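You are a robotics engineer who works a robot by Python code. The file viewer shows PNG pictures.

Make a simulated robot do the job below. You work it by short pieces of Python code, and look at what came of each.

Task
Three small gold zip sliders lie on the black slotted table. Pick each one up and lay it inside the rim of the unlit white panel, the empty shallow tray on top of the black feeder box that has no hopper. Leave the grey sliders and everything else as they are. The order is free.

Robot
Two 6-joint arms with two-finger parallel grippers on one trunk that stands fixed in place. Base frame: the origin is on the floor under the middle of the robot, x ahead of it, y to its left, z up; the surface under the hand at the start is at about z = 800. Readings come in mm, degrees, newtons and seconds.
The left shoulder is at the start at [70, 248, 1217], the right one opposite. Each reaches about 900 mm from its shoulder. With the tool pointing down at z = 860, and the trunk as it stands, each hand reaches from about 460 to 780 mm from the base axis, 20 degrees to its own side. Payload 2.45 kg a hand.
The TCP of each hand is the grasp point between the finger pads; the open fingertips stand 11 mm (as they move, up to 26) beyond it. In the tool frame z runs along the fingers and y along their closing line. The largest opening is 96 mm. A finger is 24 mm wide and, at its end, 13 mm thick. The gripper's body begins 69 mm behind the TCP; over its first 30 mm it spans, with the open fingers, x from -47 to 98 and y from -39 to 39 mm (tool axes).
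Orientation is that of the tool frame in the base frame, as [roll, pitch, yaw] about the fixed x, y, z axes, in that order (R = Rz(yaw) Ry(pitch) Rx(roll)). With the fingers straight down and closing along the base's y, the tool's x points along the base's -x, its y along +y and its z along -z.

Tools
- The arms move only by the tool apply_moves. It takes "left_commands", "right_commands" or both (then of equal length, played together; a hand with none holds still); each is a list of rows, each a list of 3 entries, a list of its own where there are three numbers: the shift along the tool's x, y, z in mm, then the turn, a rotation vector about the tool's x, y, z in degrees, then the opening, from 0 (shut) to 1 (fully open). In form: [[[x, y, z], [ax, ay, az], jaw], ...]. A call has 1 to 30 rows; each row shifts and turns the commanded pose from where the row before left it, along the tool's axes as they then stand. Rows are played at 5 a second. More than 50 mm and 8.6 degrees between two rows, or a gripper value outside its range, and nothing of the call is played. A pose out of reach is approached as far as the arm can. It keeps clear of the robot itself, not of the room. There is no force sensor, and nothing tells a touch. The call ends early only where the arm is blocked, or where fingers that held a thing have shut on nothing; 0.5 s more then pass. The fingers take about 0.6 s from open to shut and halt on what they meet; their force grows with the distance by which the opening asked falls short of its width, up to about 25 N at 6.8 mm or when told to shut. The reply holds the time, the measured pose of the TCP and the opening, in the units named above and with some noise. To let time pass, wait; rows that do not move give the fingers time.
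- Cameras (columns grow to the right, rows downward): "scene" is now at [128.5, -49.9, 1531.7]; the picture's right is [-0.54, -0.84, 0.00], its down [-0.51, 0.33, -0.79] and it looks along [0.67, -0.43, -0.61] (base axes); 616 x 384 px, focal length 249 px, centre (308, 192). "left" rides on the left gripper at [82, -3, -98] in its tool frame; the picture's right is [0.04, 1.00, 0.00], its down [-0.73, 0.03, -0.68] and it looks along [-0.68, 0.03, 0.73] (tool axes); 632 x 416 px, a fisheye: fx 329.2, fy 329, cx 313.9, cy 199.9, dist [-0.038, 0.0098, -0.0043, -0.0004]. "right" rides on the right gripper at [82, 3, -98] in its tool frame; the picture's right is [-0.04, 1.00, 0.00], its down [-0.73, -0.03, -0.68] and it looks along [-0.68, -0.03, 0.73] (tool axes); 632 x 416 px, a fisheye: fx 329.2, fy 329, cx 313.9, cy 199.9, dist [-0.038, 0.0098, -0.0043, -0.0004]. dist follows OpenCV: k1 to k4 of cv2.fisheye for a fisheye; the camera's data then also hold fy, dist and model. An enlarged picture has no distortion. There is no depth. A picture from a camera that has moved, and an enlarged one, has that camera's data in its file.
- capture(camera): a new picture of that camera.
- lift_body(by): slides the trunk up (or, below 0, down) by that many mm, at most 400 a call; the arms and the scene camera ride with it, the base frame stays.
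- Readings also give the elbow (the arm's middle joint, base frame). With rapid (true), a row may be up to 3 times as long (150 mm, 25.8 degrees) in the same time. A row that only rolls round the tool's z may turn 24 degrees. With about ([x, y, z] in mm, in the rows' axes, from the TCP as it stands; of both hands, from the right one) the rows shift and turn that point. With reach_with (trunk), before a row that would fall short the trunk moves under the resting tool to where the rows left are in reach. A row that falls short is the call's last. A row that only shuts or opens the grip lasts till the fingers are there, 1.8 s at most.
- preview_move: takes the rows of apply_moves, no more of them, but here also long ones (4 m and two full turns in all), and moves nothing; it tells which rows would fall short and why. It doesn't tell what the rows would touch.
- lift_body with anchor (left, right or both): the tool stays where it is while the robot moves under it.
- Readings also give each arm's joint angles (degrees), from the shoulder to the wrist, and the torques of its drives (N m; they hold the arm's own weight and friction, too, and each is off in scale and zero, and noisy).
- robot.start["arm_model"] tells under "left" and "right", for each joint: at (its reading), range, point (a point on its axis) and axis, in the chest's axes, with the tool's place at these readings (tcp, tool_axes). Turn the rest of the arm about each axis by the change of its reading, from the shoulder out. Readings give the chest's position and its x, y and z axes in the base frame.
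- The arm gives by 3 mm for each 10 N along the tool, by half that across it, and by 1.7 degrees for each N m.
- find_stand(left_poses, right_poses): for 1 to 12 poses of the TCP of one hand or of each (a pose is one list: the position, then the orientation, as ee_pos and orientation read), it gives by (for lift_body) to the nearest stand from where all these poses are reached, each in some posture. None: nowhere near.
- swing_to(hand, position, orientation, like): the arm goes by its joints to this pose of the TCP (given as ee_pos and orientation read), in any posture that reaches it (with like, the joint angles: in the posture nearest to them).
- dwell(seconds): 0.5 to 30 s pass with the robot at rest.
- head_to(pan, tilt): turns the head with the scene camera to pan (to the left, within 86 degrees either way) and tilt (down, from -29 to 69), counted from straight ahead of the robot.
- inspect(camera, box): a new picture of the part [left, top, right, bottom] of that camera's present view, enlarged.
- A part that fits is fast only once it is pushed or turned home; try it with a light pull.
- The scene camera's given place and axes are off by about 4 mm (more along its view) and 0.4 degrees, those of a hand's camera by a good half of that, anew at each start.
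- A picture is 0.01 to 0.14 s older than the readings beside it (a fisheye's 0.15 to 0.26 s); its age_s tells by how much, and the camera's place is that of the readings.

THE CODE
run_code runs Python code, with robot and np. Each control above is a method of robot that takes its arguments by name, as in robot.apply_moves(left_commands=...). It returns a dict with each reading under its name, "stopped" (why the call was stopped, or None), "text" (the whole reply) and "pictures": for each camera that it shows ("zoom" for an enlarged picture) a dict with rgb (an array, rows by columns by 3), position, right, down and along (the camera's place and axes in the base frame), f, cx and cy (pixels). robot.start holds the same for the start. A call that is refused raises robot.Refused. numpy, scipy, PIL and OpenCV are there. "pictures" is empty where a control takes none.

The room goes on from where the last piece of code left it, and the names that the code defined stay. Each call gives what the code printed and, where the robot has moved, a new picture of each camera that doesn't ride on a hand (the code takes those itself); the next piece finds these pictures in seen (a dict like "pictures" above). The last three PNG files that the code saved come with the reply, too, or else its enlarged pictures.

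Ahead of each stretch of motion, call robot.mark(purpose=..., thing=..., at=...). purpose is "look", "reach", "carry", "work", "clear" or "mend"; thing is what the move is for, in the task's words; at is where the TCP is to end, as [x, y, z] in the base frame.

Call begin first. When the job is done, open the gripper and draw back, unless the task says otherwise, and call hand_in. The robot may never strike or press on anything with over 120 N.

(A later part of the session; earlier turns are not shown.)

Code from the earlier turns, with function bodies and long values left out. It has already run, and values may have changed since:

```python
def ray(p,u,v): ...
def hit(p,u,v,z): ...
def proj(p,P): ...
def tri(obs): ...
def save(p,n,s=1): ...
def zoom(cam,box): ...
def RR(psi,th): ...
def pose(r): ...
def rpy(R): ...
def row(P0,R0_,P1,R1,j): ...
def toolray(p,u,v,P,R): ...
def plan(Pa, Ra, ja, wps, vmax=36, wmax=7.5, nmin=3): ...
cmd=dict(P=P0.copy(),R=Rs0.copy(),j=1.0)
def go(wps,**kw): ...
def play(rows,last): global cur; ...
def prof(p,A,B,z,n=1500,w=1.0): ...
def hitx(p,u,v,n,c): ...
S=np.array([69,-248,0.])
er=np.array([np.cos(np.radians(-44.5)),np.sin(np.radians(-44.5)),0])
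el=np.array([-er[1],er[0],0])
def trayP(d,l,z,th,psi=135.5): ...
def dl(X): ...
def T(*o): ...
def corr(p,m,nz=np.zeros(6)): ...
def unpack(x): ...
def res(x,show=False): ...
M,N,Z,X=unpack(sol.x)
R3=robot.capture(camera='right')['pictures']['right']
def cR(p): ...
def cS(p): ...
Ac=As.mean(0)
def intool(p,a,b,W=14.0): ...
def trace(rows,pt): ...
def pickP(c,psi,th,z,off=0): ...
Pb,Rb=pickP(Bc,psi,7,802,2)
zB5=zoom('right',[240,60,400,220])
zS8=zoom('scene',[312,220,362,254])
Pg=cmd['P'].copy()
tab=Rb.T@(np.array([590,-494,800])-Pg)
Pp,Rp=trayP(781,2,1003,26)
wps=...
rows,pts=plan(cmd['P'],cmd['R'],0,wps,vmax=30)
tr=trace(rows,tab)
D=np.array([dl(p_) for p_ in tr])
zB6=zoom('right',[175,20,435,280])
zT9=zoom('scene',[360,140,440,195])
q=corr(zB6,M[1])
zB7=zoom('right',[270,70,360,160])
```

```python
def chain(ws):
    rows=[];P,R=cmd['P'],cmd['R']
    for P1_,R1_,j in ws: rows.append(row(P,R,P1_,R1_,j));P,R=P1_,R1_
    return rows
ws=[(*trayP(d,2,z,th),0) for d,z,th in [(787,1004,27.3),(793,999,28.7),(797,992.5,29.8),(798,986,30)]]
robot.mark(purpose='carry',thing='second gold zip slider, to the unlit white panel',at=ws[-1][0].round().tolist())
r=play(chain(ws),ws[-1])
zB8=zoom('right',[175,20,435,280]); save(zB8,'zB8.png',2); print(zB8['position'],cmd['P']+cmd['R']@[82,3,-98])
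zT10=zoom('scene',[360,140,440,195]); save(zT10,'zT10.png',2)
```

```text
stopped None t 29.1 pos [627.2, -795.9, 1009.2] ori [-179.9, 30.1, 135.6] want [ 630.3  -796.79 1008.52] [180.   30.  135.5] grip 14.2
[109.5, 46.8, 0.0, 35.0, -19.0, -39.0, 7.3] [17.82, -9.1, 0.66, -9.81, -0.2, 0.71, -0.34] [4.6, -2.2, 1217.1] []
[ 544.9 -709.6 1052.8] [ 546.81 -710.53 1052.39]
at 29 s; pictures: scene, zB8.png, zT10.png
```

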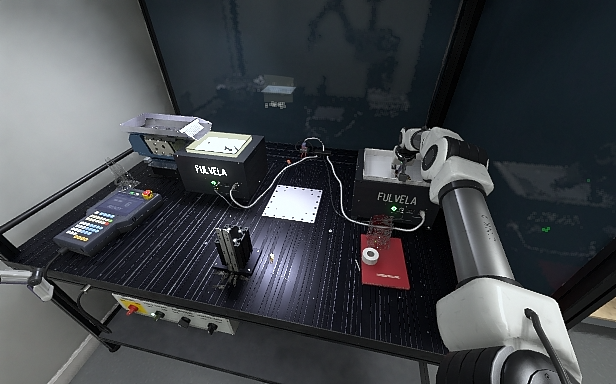

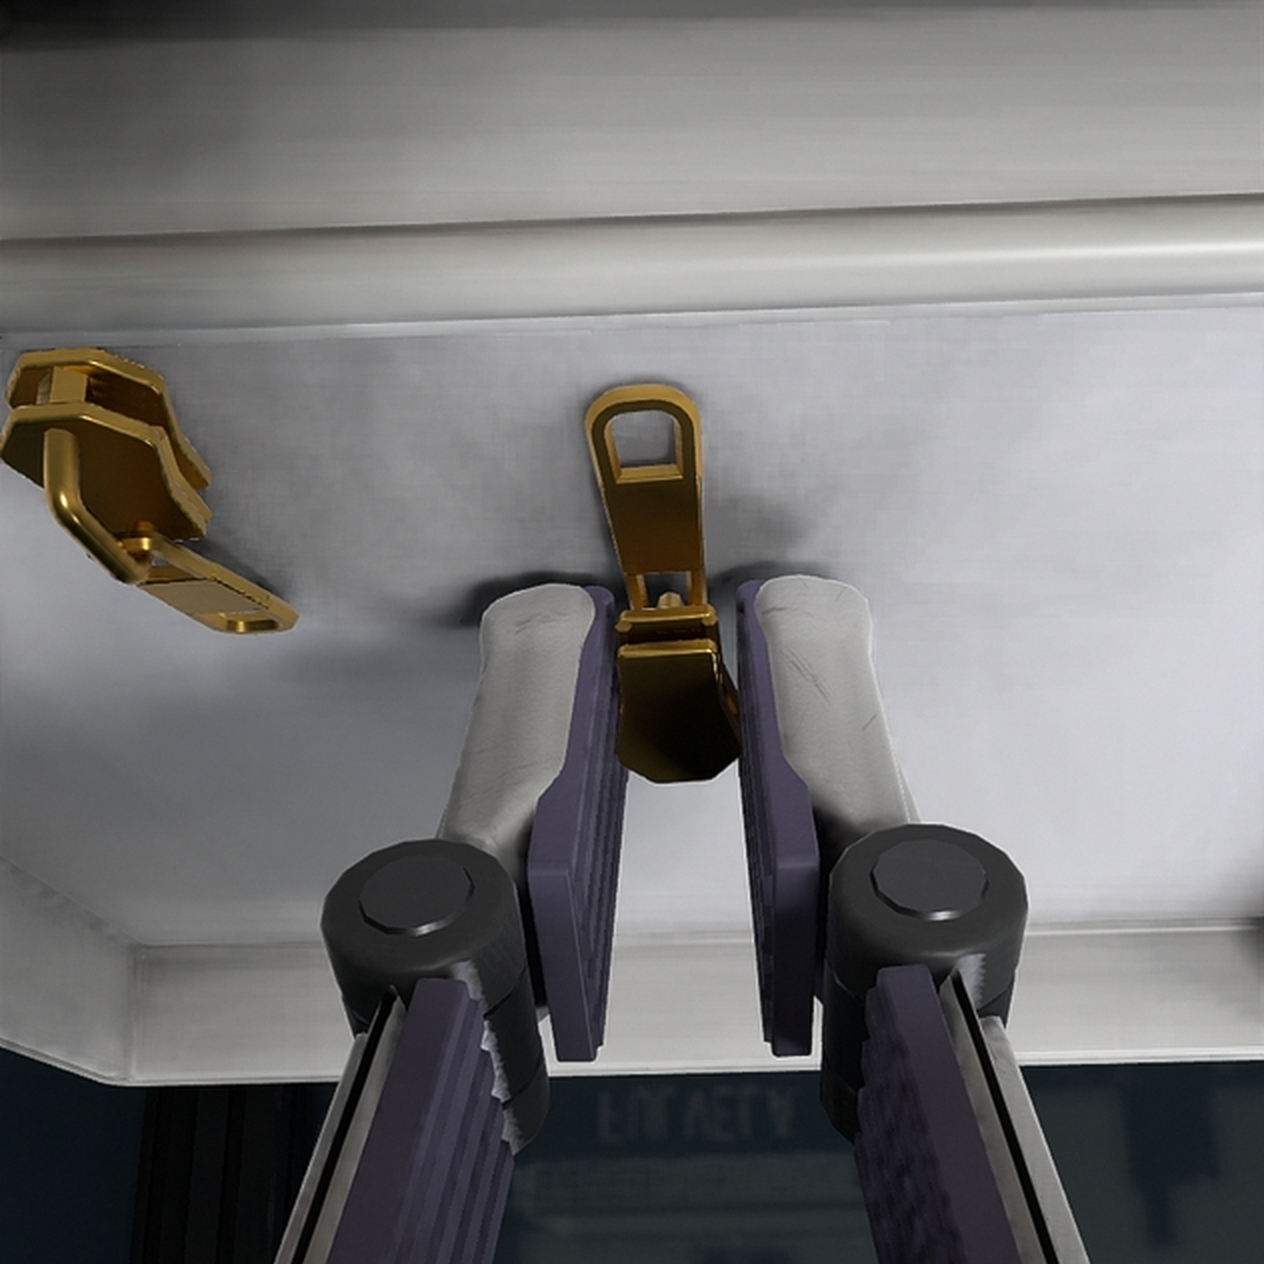

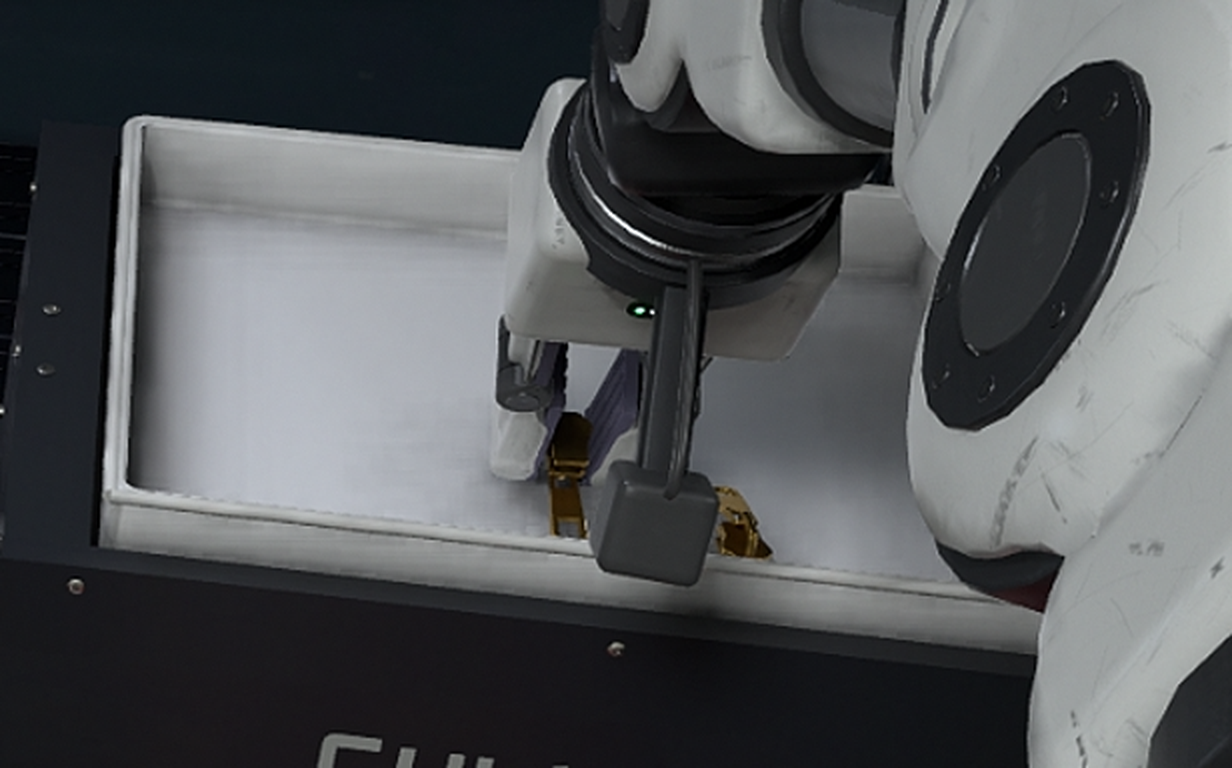

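```python
Pu,Ru=trayP(772,8,1040,28)
robot.mark(purpose='clear',thing='second gold zip slider',at=Pu.round().tolist())
rows,pts=plan(cmd['P'],cmd['R'],.32,[(Pu,Ru,.32)],vmax=24)
r=play([[[0,0,0],[0,0,0],.32]]+rows,(Pu,Ru,.32))
R7=robot.capture(camera='right')['pictures']['right']; save(R7,'R7.png',2); print(R7['position'],Pu+Ru@[82,3,-98])
```

```text
stopped None t 31.2 pos [615.4, -775.2, 1064.1] ori [-180.0, 28.4, 135.6] want [ 616.53 -774.84 1062.96] [-180.    28.   135.5] grip 30.3
[124.2, 48.3, 0.0, 47.0, -34.7, -41.8, 16.2] [16.52, -15.22, 0.92, -9.17, -0.28, 0.61, -0.27] [4.7, -2.3, 1217.1] []
[ 531.6 -689.9 1111.7] [ 534.18 -689.71 1110.99]
at 31 s; pictures: scene, R7.png
```

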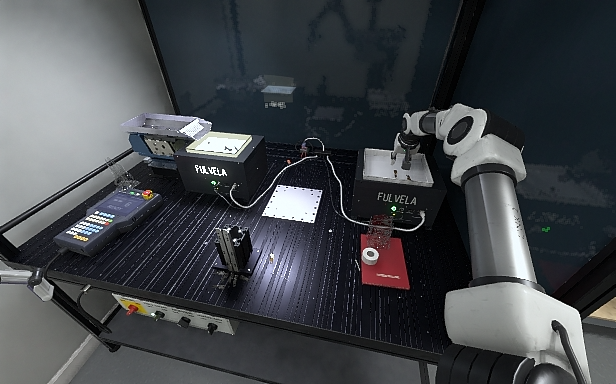

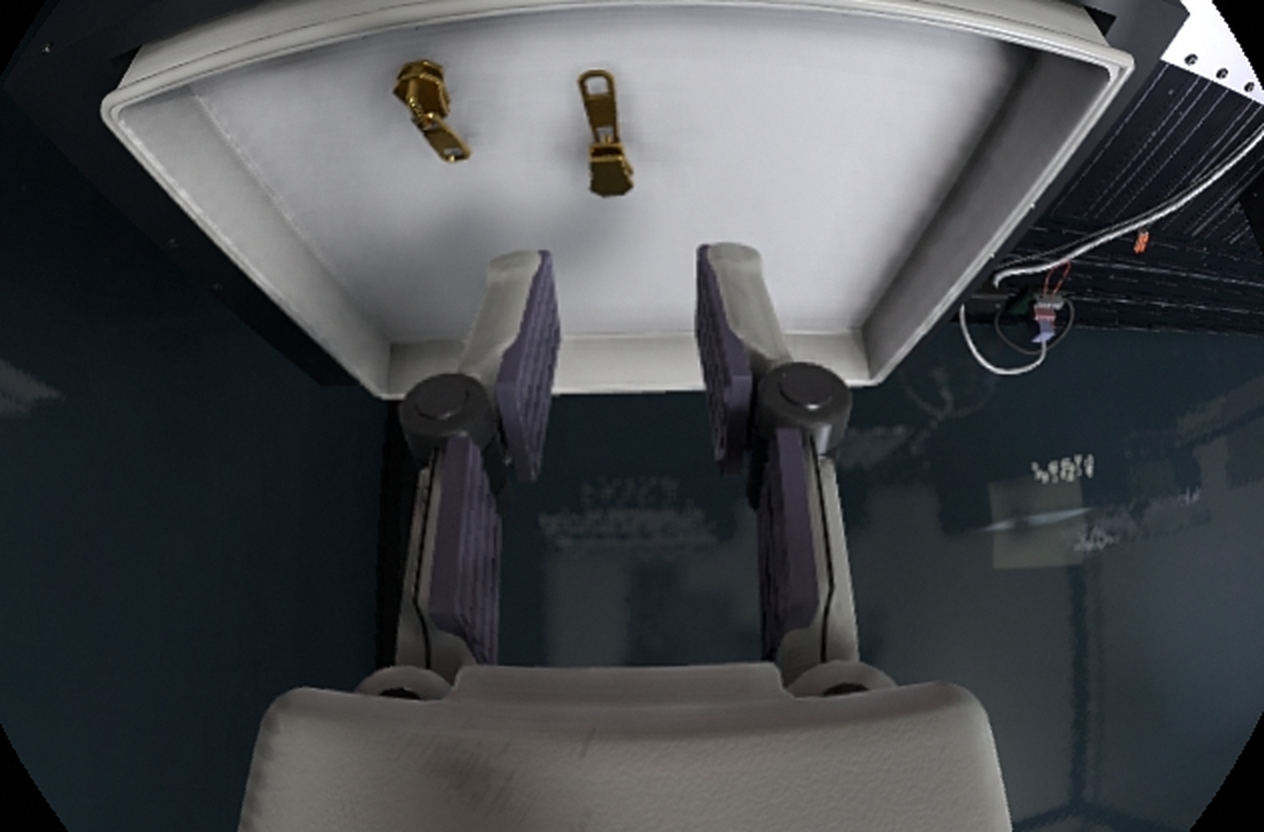

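```python
cmd['P']=cmd['P']+[-1,0,0.8]
Pa,Ra=pickP(Ac,148,0,799.5,2)
robot.mark(purpose='reach',thing='third gold zip slider',at=Pa.round().tolist())
r=go([(np.array([612,-620,1058.]),RR(139,21),.32),(np.array([648,-360,945.]),RR(146,4),.32),(Pa+[0,0,30],Ra,.32)],vmax=38)
R8=robot.capture(camera='right')['pictures']['right']; save(R8,'R8.png',2); print(R8['position'],cmd['P']+Ra@[82,3,-98])
zA1=zoom('right',[240,30,400,190]); save(zA1,'zA1.png',2)
zS9=zoom('scene',[195,185,335,290]); save(zS9,'zS9.png',2)
```

```text
stopped None t 34.9 pos [675.4, -252.2, 856.7] ori [-179.8, 0.1, 147.9] want [ 675.46 -255.44  855.5 ] [180.   0. 148.] grip 30.3
[104.4, 0.3, 0.0, 63.1, -0.5, -41.0, 32.1] [23.38, 0.39, 0.95, -7.32, -0.22, -0.26, -0.24] [6.0, -0.6, 1217.2] []
[ 605.9 -204.8  954.2] [ 607.51 -209.44  953.5 ]
at 35 s; pictures: scene, R8.png, zA1.png, zS9.png
```

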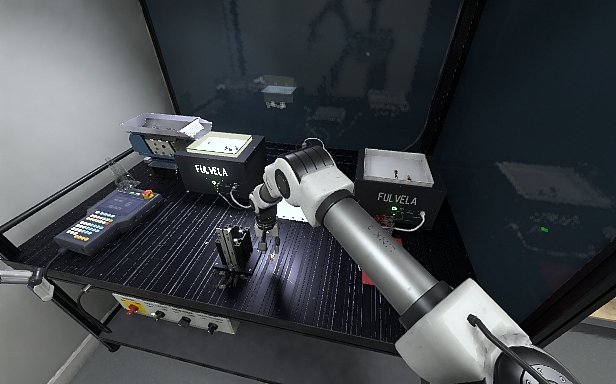

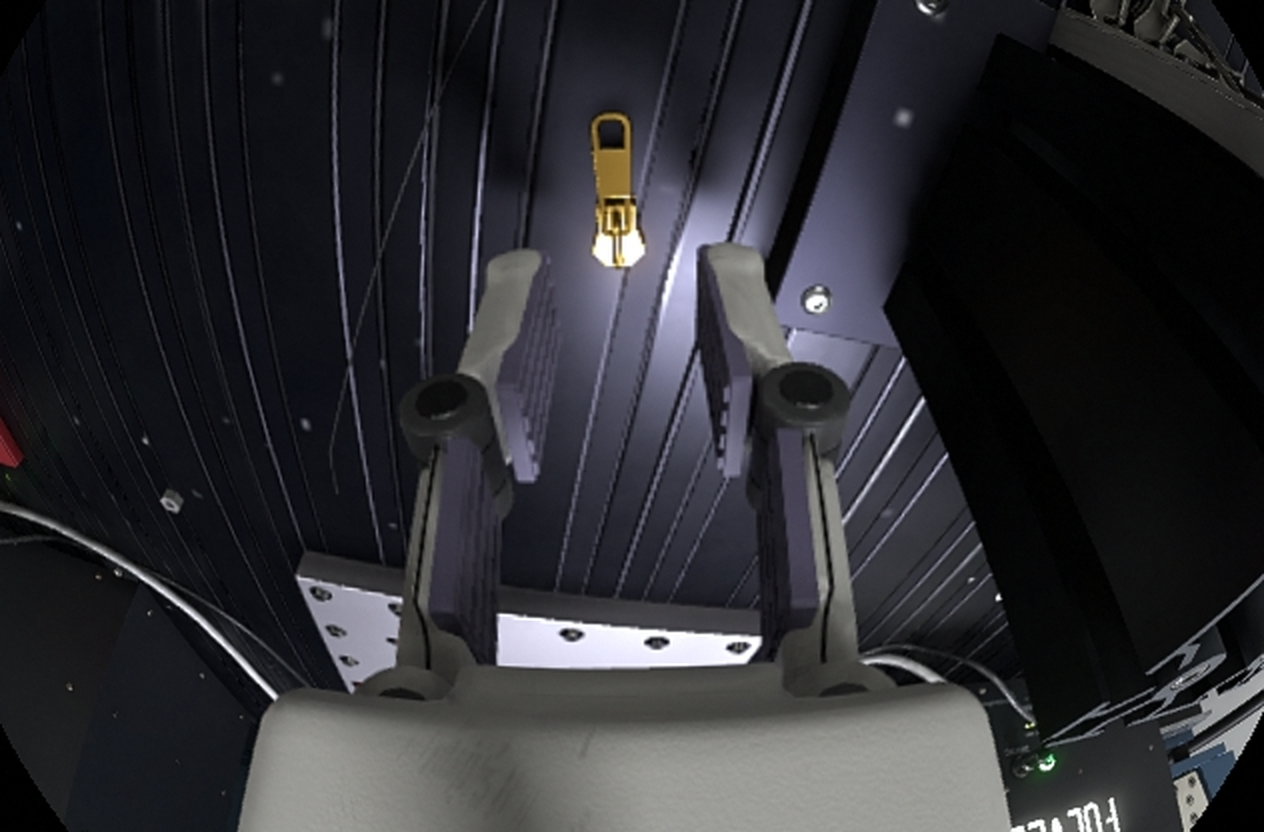

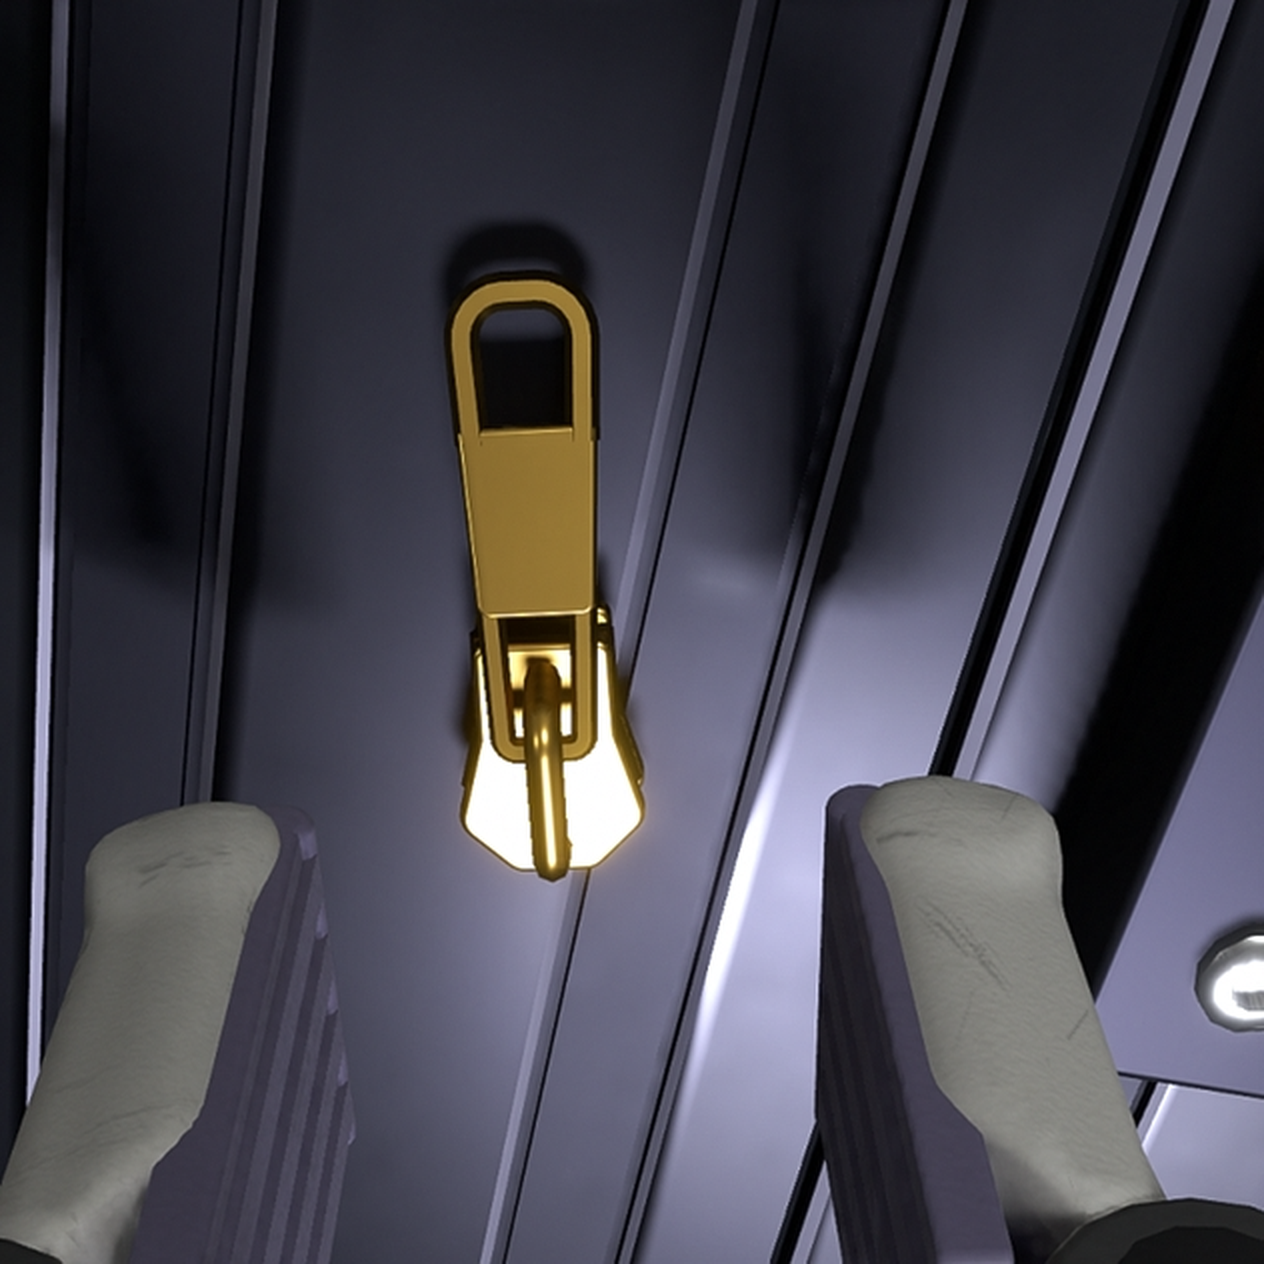

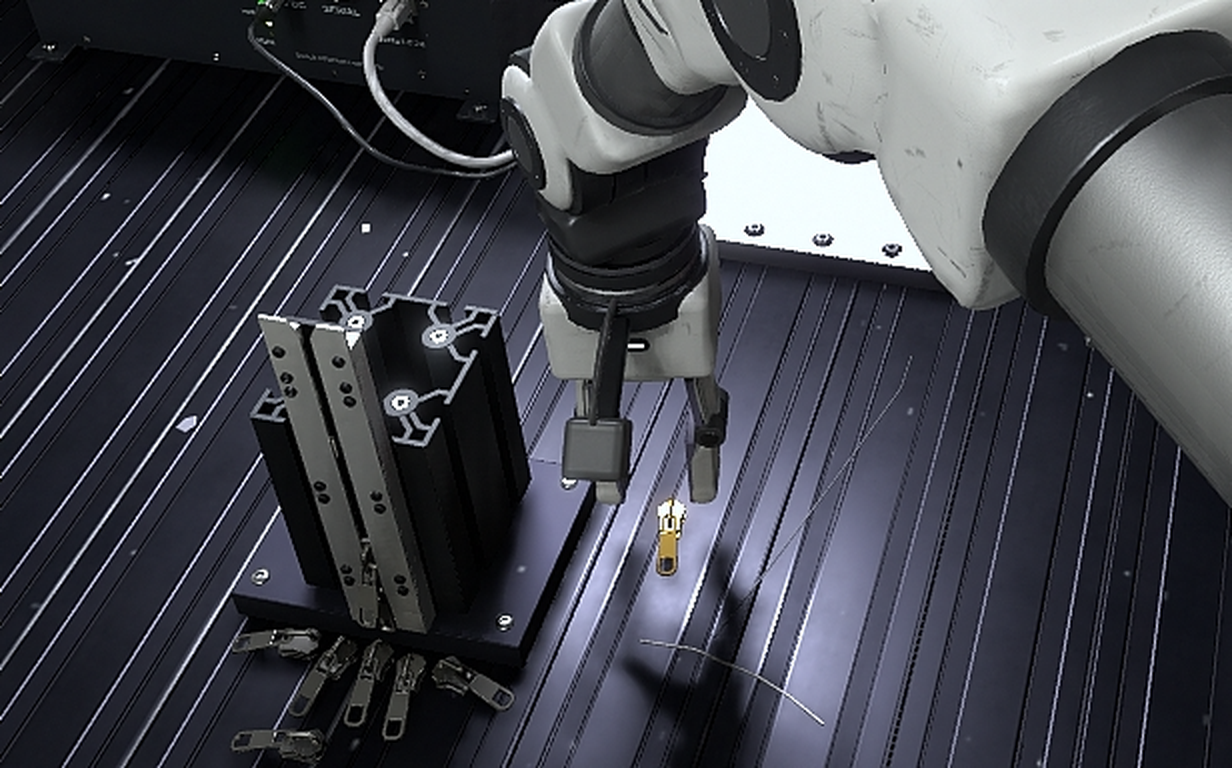

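```python
na,s_=intool(zA1,(460,823),(647,813),13.5); print(na)
q=corr(zA1,M[1]); sh=np.mean([hit(q,u/2,v/2,805) for u,v in [(460,823),(647,813)]],0)
tcp=np.array(zA1['position'])-Ra@[82,3,-98]; off=Ra.T@(sh-tcp); print(sh,tcp,off)
assert abs(off[0])<8 and abs(off[1])<5
cmd['P']=np.array([674.8,-251.7,856.4])
Pg=cmd['P']+Ra@[off[0]+2,off[1],31.6]
robot.mark(purpose='reach',thing='third gold zip slider',at=Pg.round().tolist())
rows,pts=plan(cmd['P'],cmd['R'],.32,[(Pg,Ra,.27)],vmax=11)
r=play(rows+[[[0,0,0],[0,0,0],0.]],(Pg,Ra,0.))
zA2=zoom('right',[240,80,400,240]); save(zA2,'zA2.png',2); print(zA2['position'],cmd['P']+Ra@[82,3,-98])
zS10=zoom('scene',[245,238,305,278]); save(zS10,'zS10.png',2)
```

```text
[-3.21 -2.01 48.04]
[ 676.96 -256.1   805.  ] [ 673.85 -250.8   856.2 ] [-5.44 -2.85 51.2 ]
stopped None t 36.8 pos [675.7, -257.2, 826.0] ori [179.9, 0.0, 147.8] want [ 676.21 -255.94  824.8 ] [180.   0. 148.] grip 14.1
[99.8, 0.9, 0.0, 58.8, -0.2, -40.8, 31.3] [20.49, 0.26, 0.92, -5.41, -0.29, 0.08, -0.27] [4.1, 0.9, 1217.5] []
[ 608.4 -211.2  925.2] [ 608.26 -209.94  922.8 ]
at 37 s; pictures: scene, zA2.png, zS10.png
```

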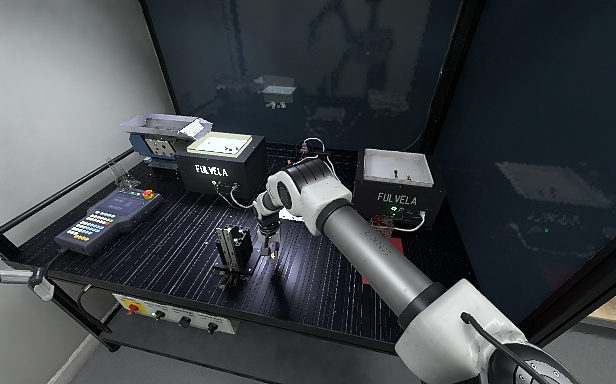

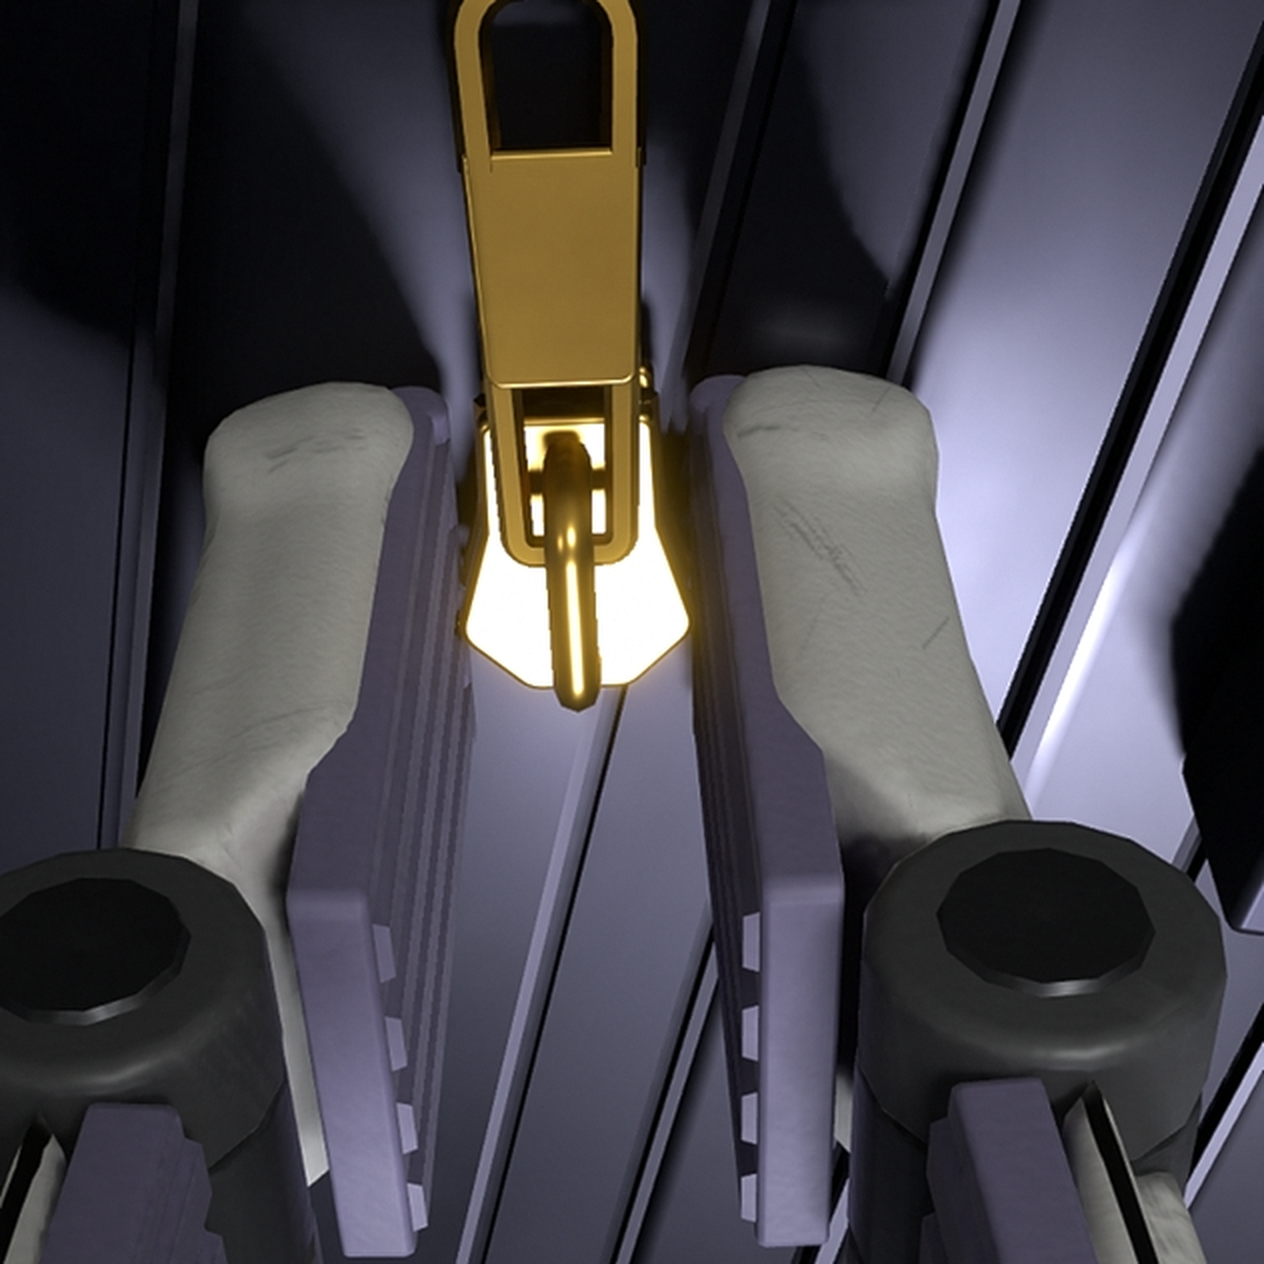

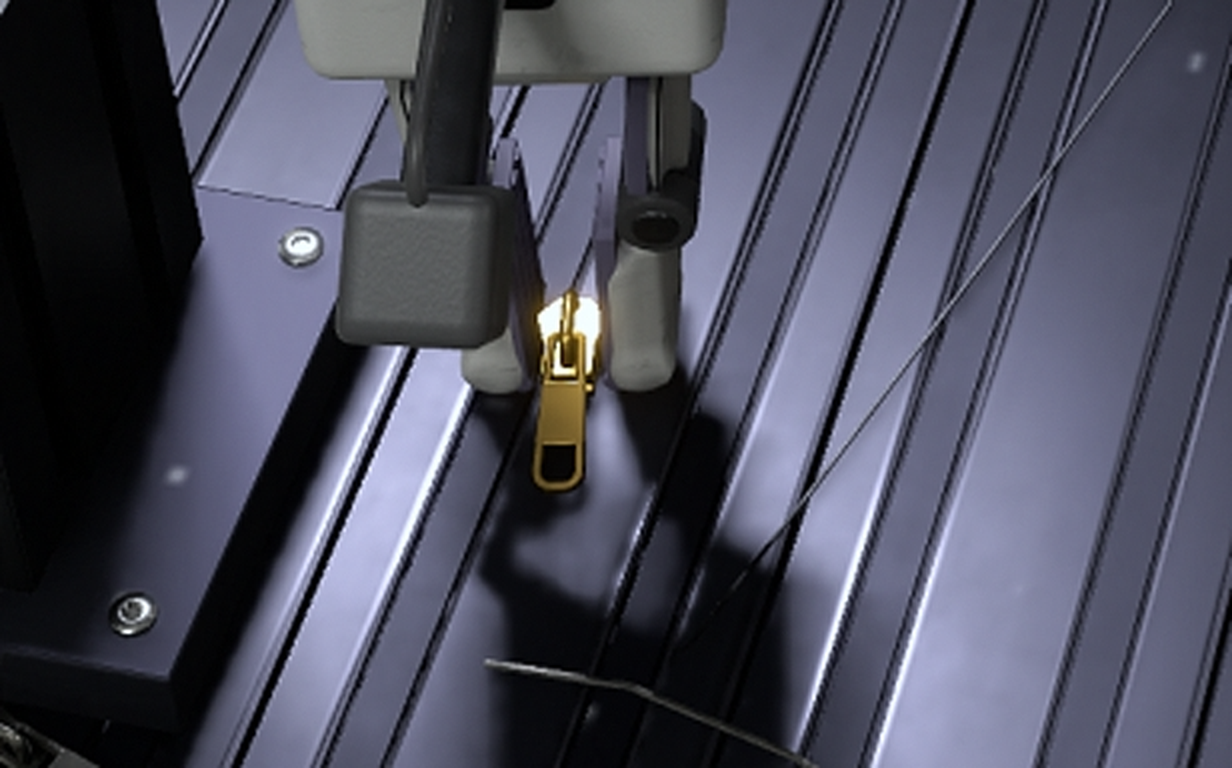

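```python
tab=np.array([33,0,25.])
Pp,Rp=trayP(779,56,1012,27)
wps=[(Pg+[-5,-8,60],RR(147.5,.5),0),(np.array([640,-400,985.]),RR(143,10),0),(np.array([625,-620,1070.]),RR(138,22),0),(trayP(765,58,1043,27)[0],Rp,0),(Pp,Rp,0)]
rows,pts=plan(cmd['P'],cmd['R'],0,wps,vmax=33)
tr=trace(rows,tab); D=np.array([dl(p_) for p_ in tr]); print(np.hstack([tr[:,:2],D]))
assert all(z>1020 for d,l,z in D if 650<d<728)
robot.mark(purpose='carry',thing='third gold zip slider, to the unlit white panel',at=trayP(788,56,985.5,28.5)[0].round().tolist())
r=play(rows,(Pp,Rp,0))
zA3=zoom('right',[175,20,435,280]); save(zA3,'zA3.png',2); print(zA3['position'],Pp+Rp@[82,3,-98])
zT11=zoom('scene',[360,140,440,195]); save(zT11,'zT11.png',2)
```

```text
[[ 647.51 -238.9   406.24  411.98  813.53]
 [ 645.4  -242.57  407.31  407.88  842.64]
 [ 641.9  -251.46  411.04  399.08  871.37]
 [ 636.39 -272.8   422.07  380.    894.88]
 [ 629.58 -303.84  438.97  353.09  915.58]
 [ 623.02 -339.42  459.23  323.12  933.94]
 [ 618.28 -374.38  480.36  294.85  950.45]
 [ 615.69 -406.27  500.86  270.3   966.38]
 [ 613.35 -439.16  522.25  245.19  983.23]
 [ 611.32 -473.09  544.58  219.57  999.7 ]
 [ 609.77 -507.78  567.78  193.74 1014.4 ]
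 [ 608.84 -542.96  591.78  168.   1025.97]
 [ 608.7  -578.38  616.51  142.63 1033.  ]
 [ 609.62 -614.07  642.18  117.82 1034.32]
 [ 615.13 -655.26  674.98   92.31 1033.32]
 [ 624.39 -695.17  709.56   70.33 1031.58]
 [ 634.11 -722.14  735.4    57.91 1028.86]
 [ 639.98 -730.89  745.71   55.78 1009.46]
 [ 642.58 -733.14  749.14   56.    997.91]]
stopped None t 41.0 pos [658.2, -749.4, 1034.7] ori [179.8, 26.7, 135.6] want [ 655.45 -745.79 1035.17] [-180.    27.   135.5] grip 14.1
[111.6, 42.0, 0.0, 35.1, -20.4, -45.2, 12.1] [20.56, -8.24, 0.85, -9.64, -0.47, 0.76, -0.22] [4.9, -2.1, 1216.5] []
[ 575.8 -664.5 1084.7] [ 573.71 -661.26 1085.26]
at 41 s; pictures: scene, zA3.png, zT11.png
```

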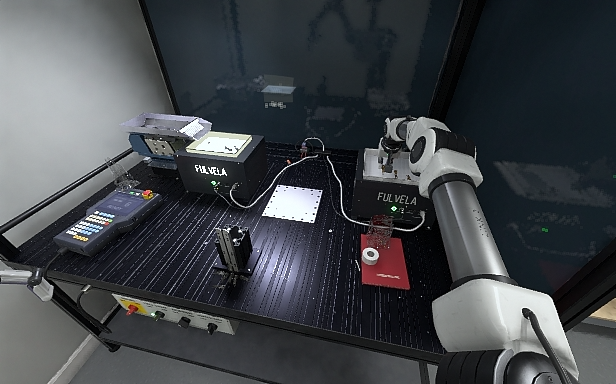

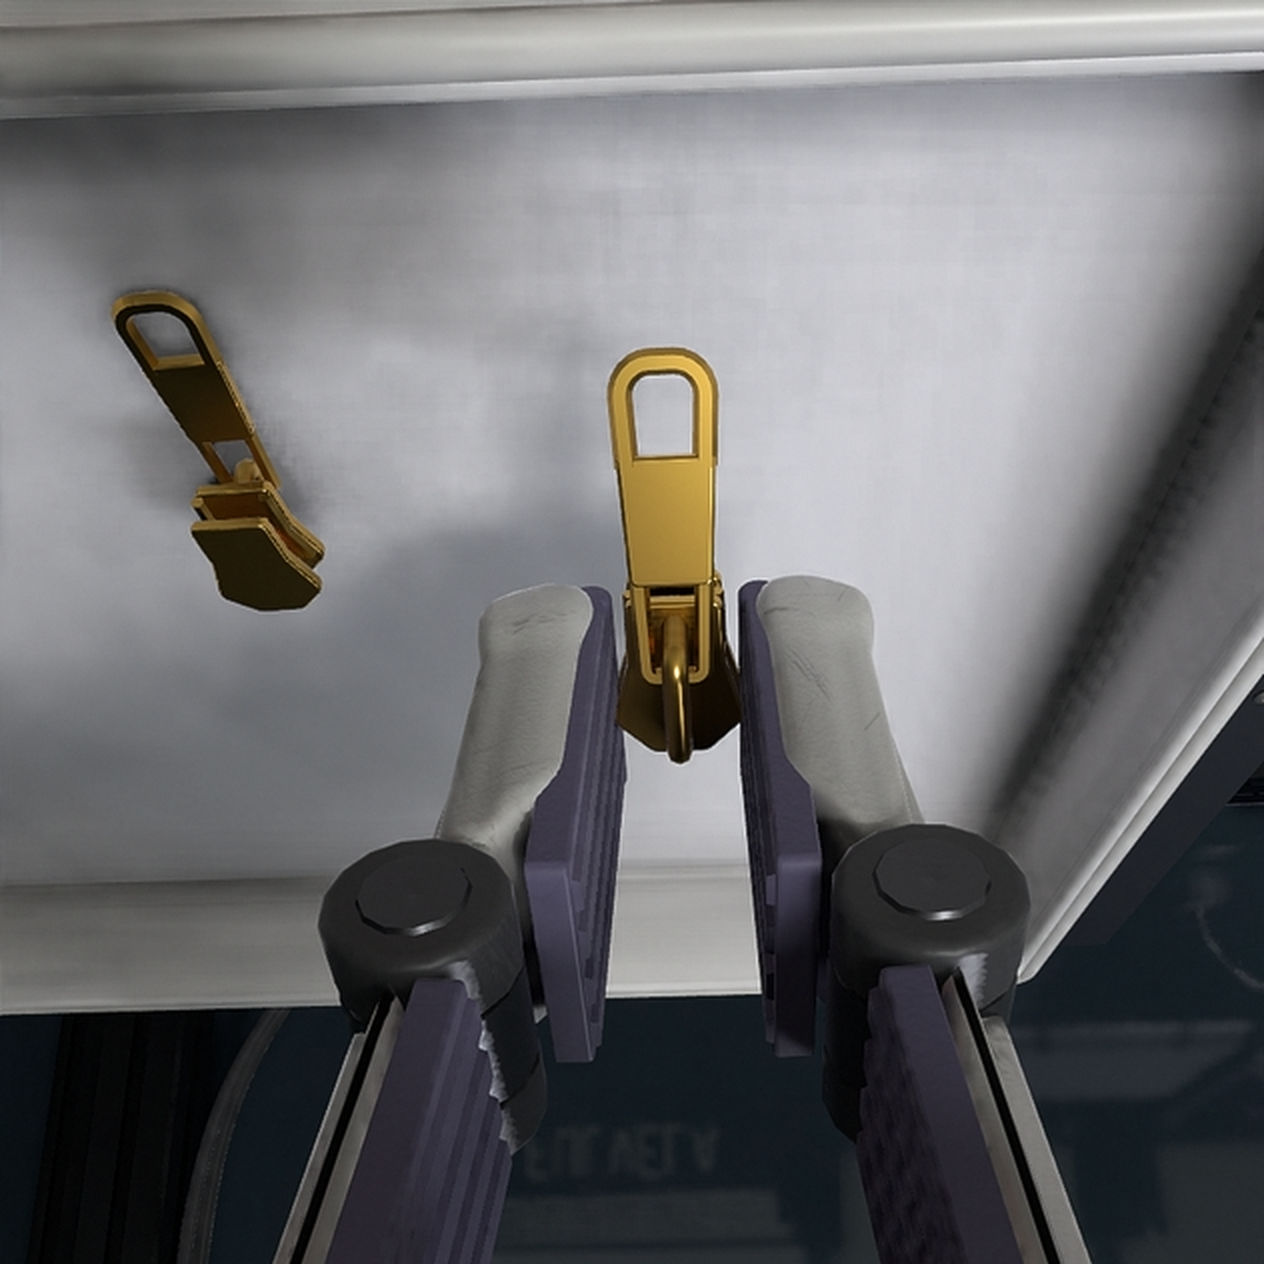

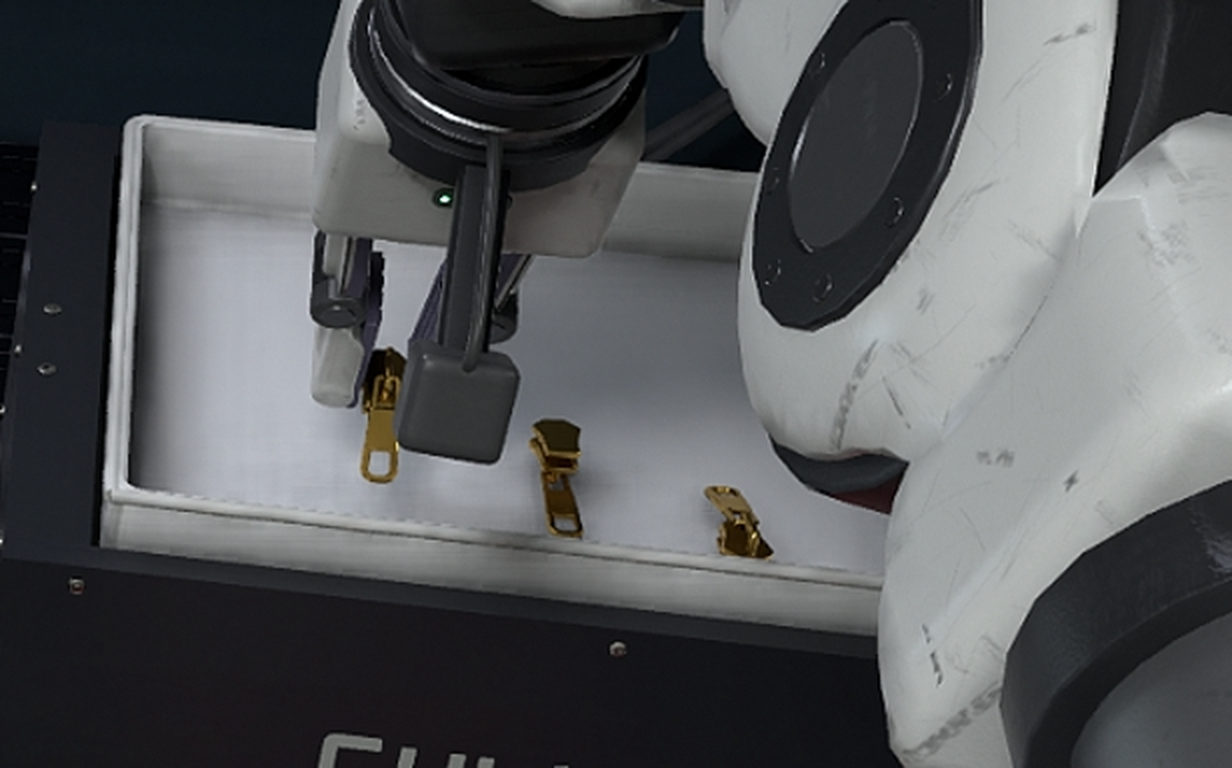

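```python
ws=[(*trayP(d,56,z,th),0) for d,z,th in [(779,1005,27.2),(779,996,27.4),(781,990,27.8),(783,986.2,28)]]
robot.mark(purpose='carry',thing='third gold zip slider, to the unlit white panel',at=ws[-1][0].round().tolist())
r=play(chain(ws),ws[-1])
zA4=zoom('right',[175,20,435,280]); save(zA4,'zA4.png',2); print(zA4['position'],cmd['P']+cmd['R']@[82,3,-98])
```

```text
stopped None t 42.2 pos [658.5, -751.5, 1008.2] ori [180.0, 27.8, 135.8] want [ 658.02 -748.31 1009.16] [-180.    28.   135.5] grip 14.1
[108.8, 42.1, 0.0, 35.6, -19.4, -41.5, 12.2] [20.22, -7.9, 0.93, -9.58, -0.45, 0.85, -0.21] [4.8, -2.0, 1216.4] []
[ 576.2 -665.3 1056.8] [ 575.67 -663.18 1057.19]
at 42 s; pictures: scene, zA4.png
```

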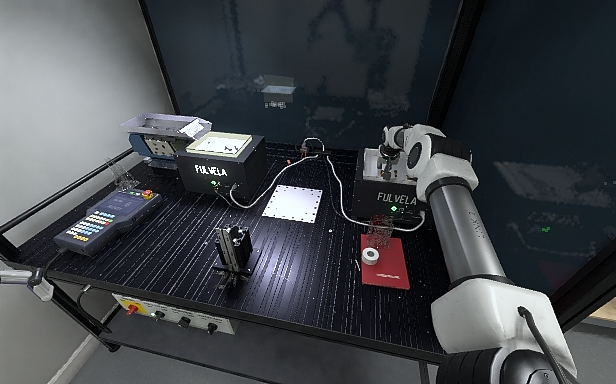

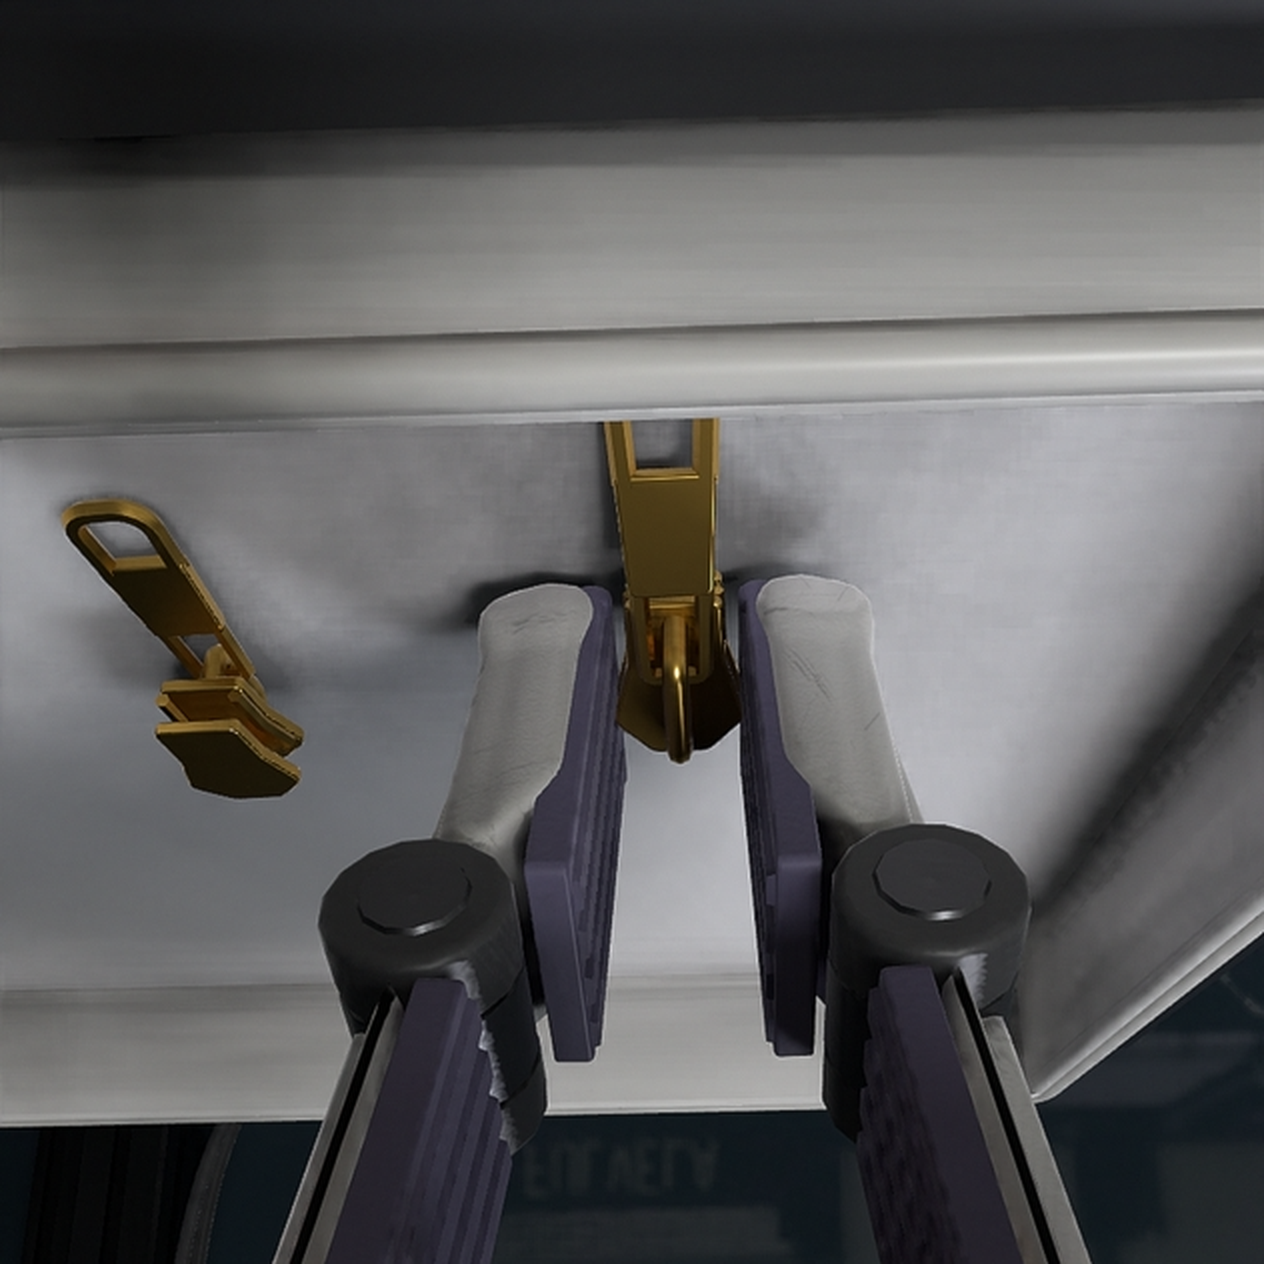

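```python
Pu,Ru=trayP(762,56,1045,27); Pe,Re=trayP(650,45,1140,20)
robot.mark(purpose='clear',thing='third gold zip slider',at=Pe.round().tolist())
rows,pts=plan(cmd['P'],cmd['R'],.32,[(Pu,Ru,.34),(Pe,Re,1.)],vmax=32)
r=play([[[0,0,0],[0,0,0],.32]]+rows,(Pe,Re,1.))
R9=robot.capture(camera='right')['pictures']['right']; save(R9,'R9.png',2)
zE=zoom('scene',[195,200,395,305]); save(zE,'zE.png',2)
c=proj(R9,S+775*er+5*el+[0,0,982]); zE2=zoom('right',[c[0]-130,max(0,c[1]-80),c[0]+130,c[1]+80]); save(zE2,'zE2.png',2)
```

```text
stopped None t 45.8 pos [555.7, -668.4, 1162.9] ori [-179.8, 19.9, 135.8] want [ 557.81 -665.26 1164.43] [180.   20.  135.5] grip 95.9
[153.7, 49.2, 0.0, 74.8, -57.7, -57.5, 37.6] [13.55, -21.79, 0.54, -7.15, -0.41, 0.41, -0.32] [4.9, -3.0, 1216.3] []
at 46 s; pictures: scene, R9.png, zE.png, zE2.png
```

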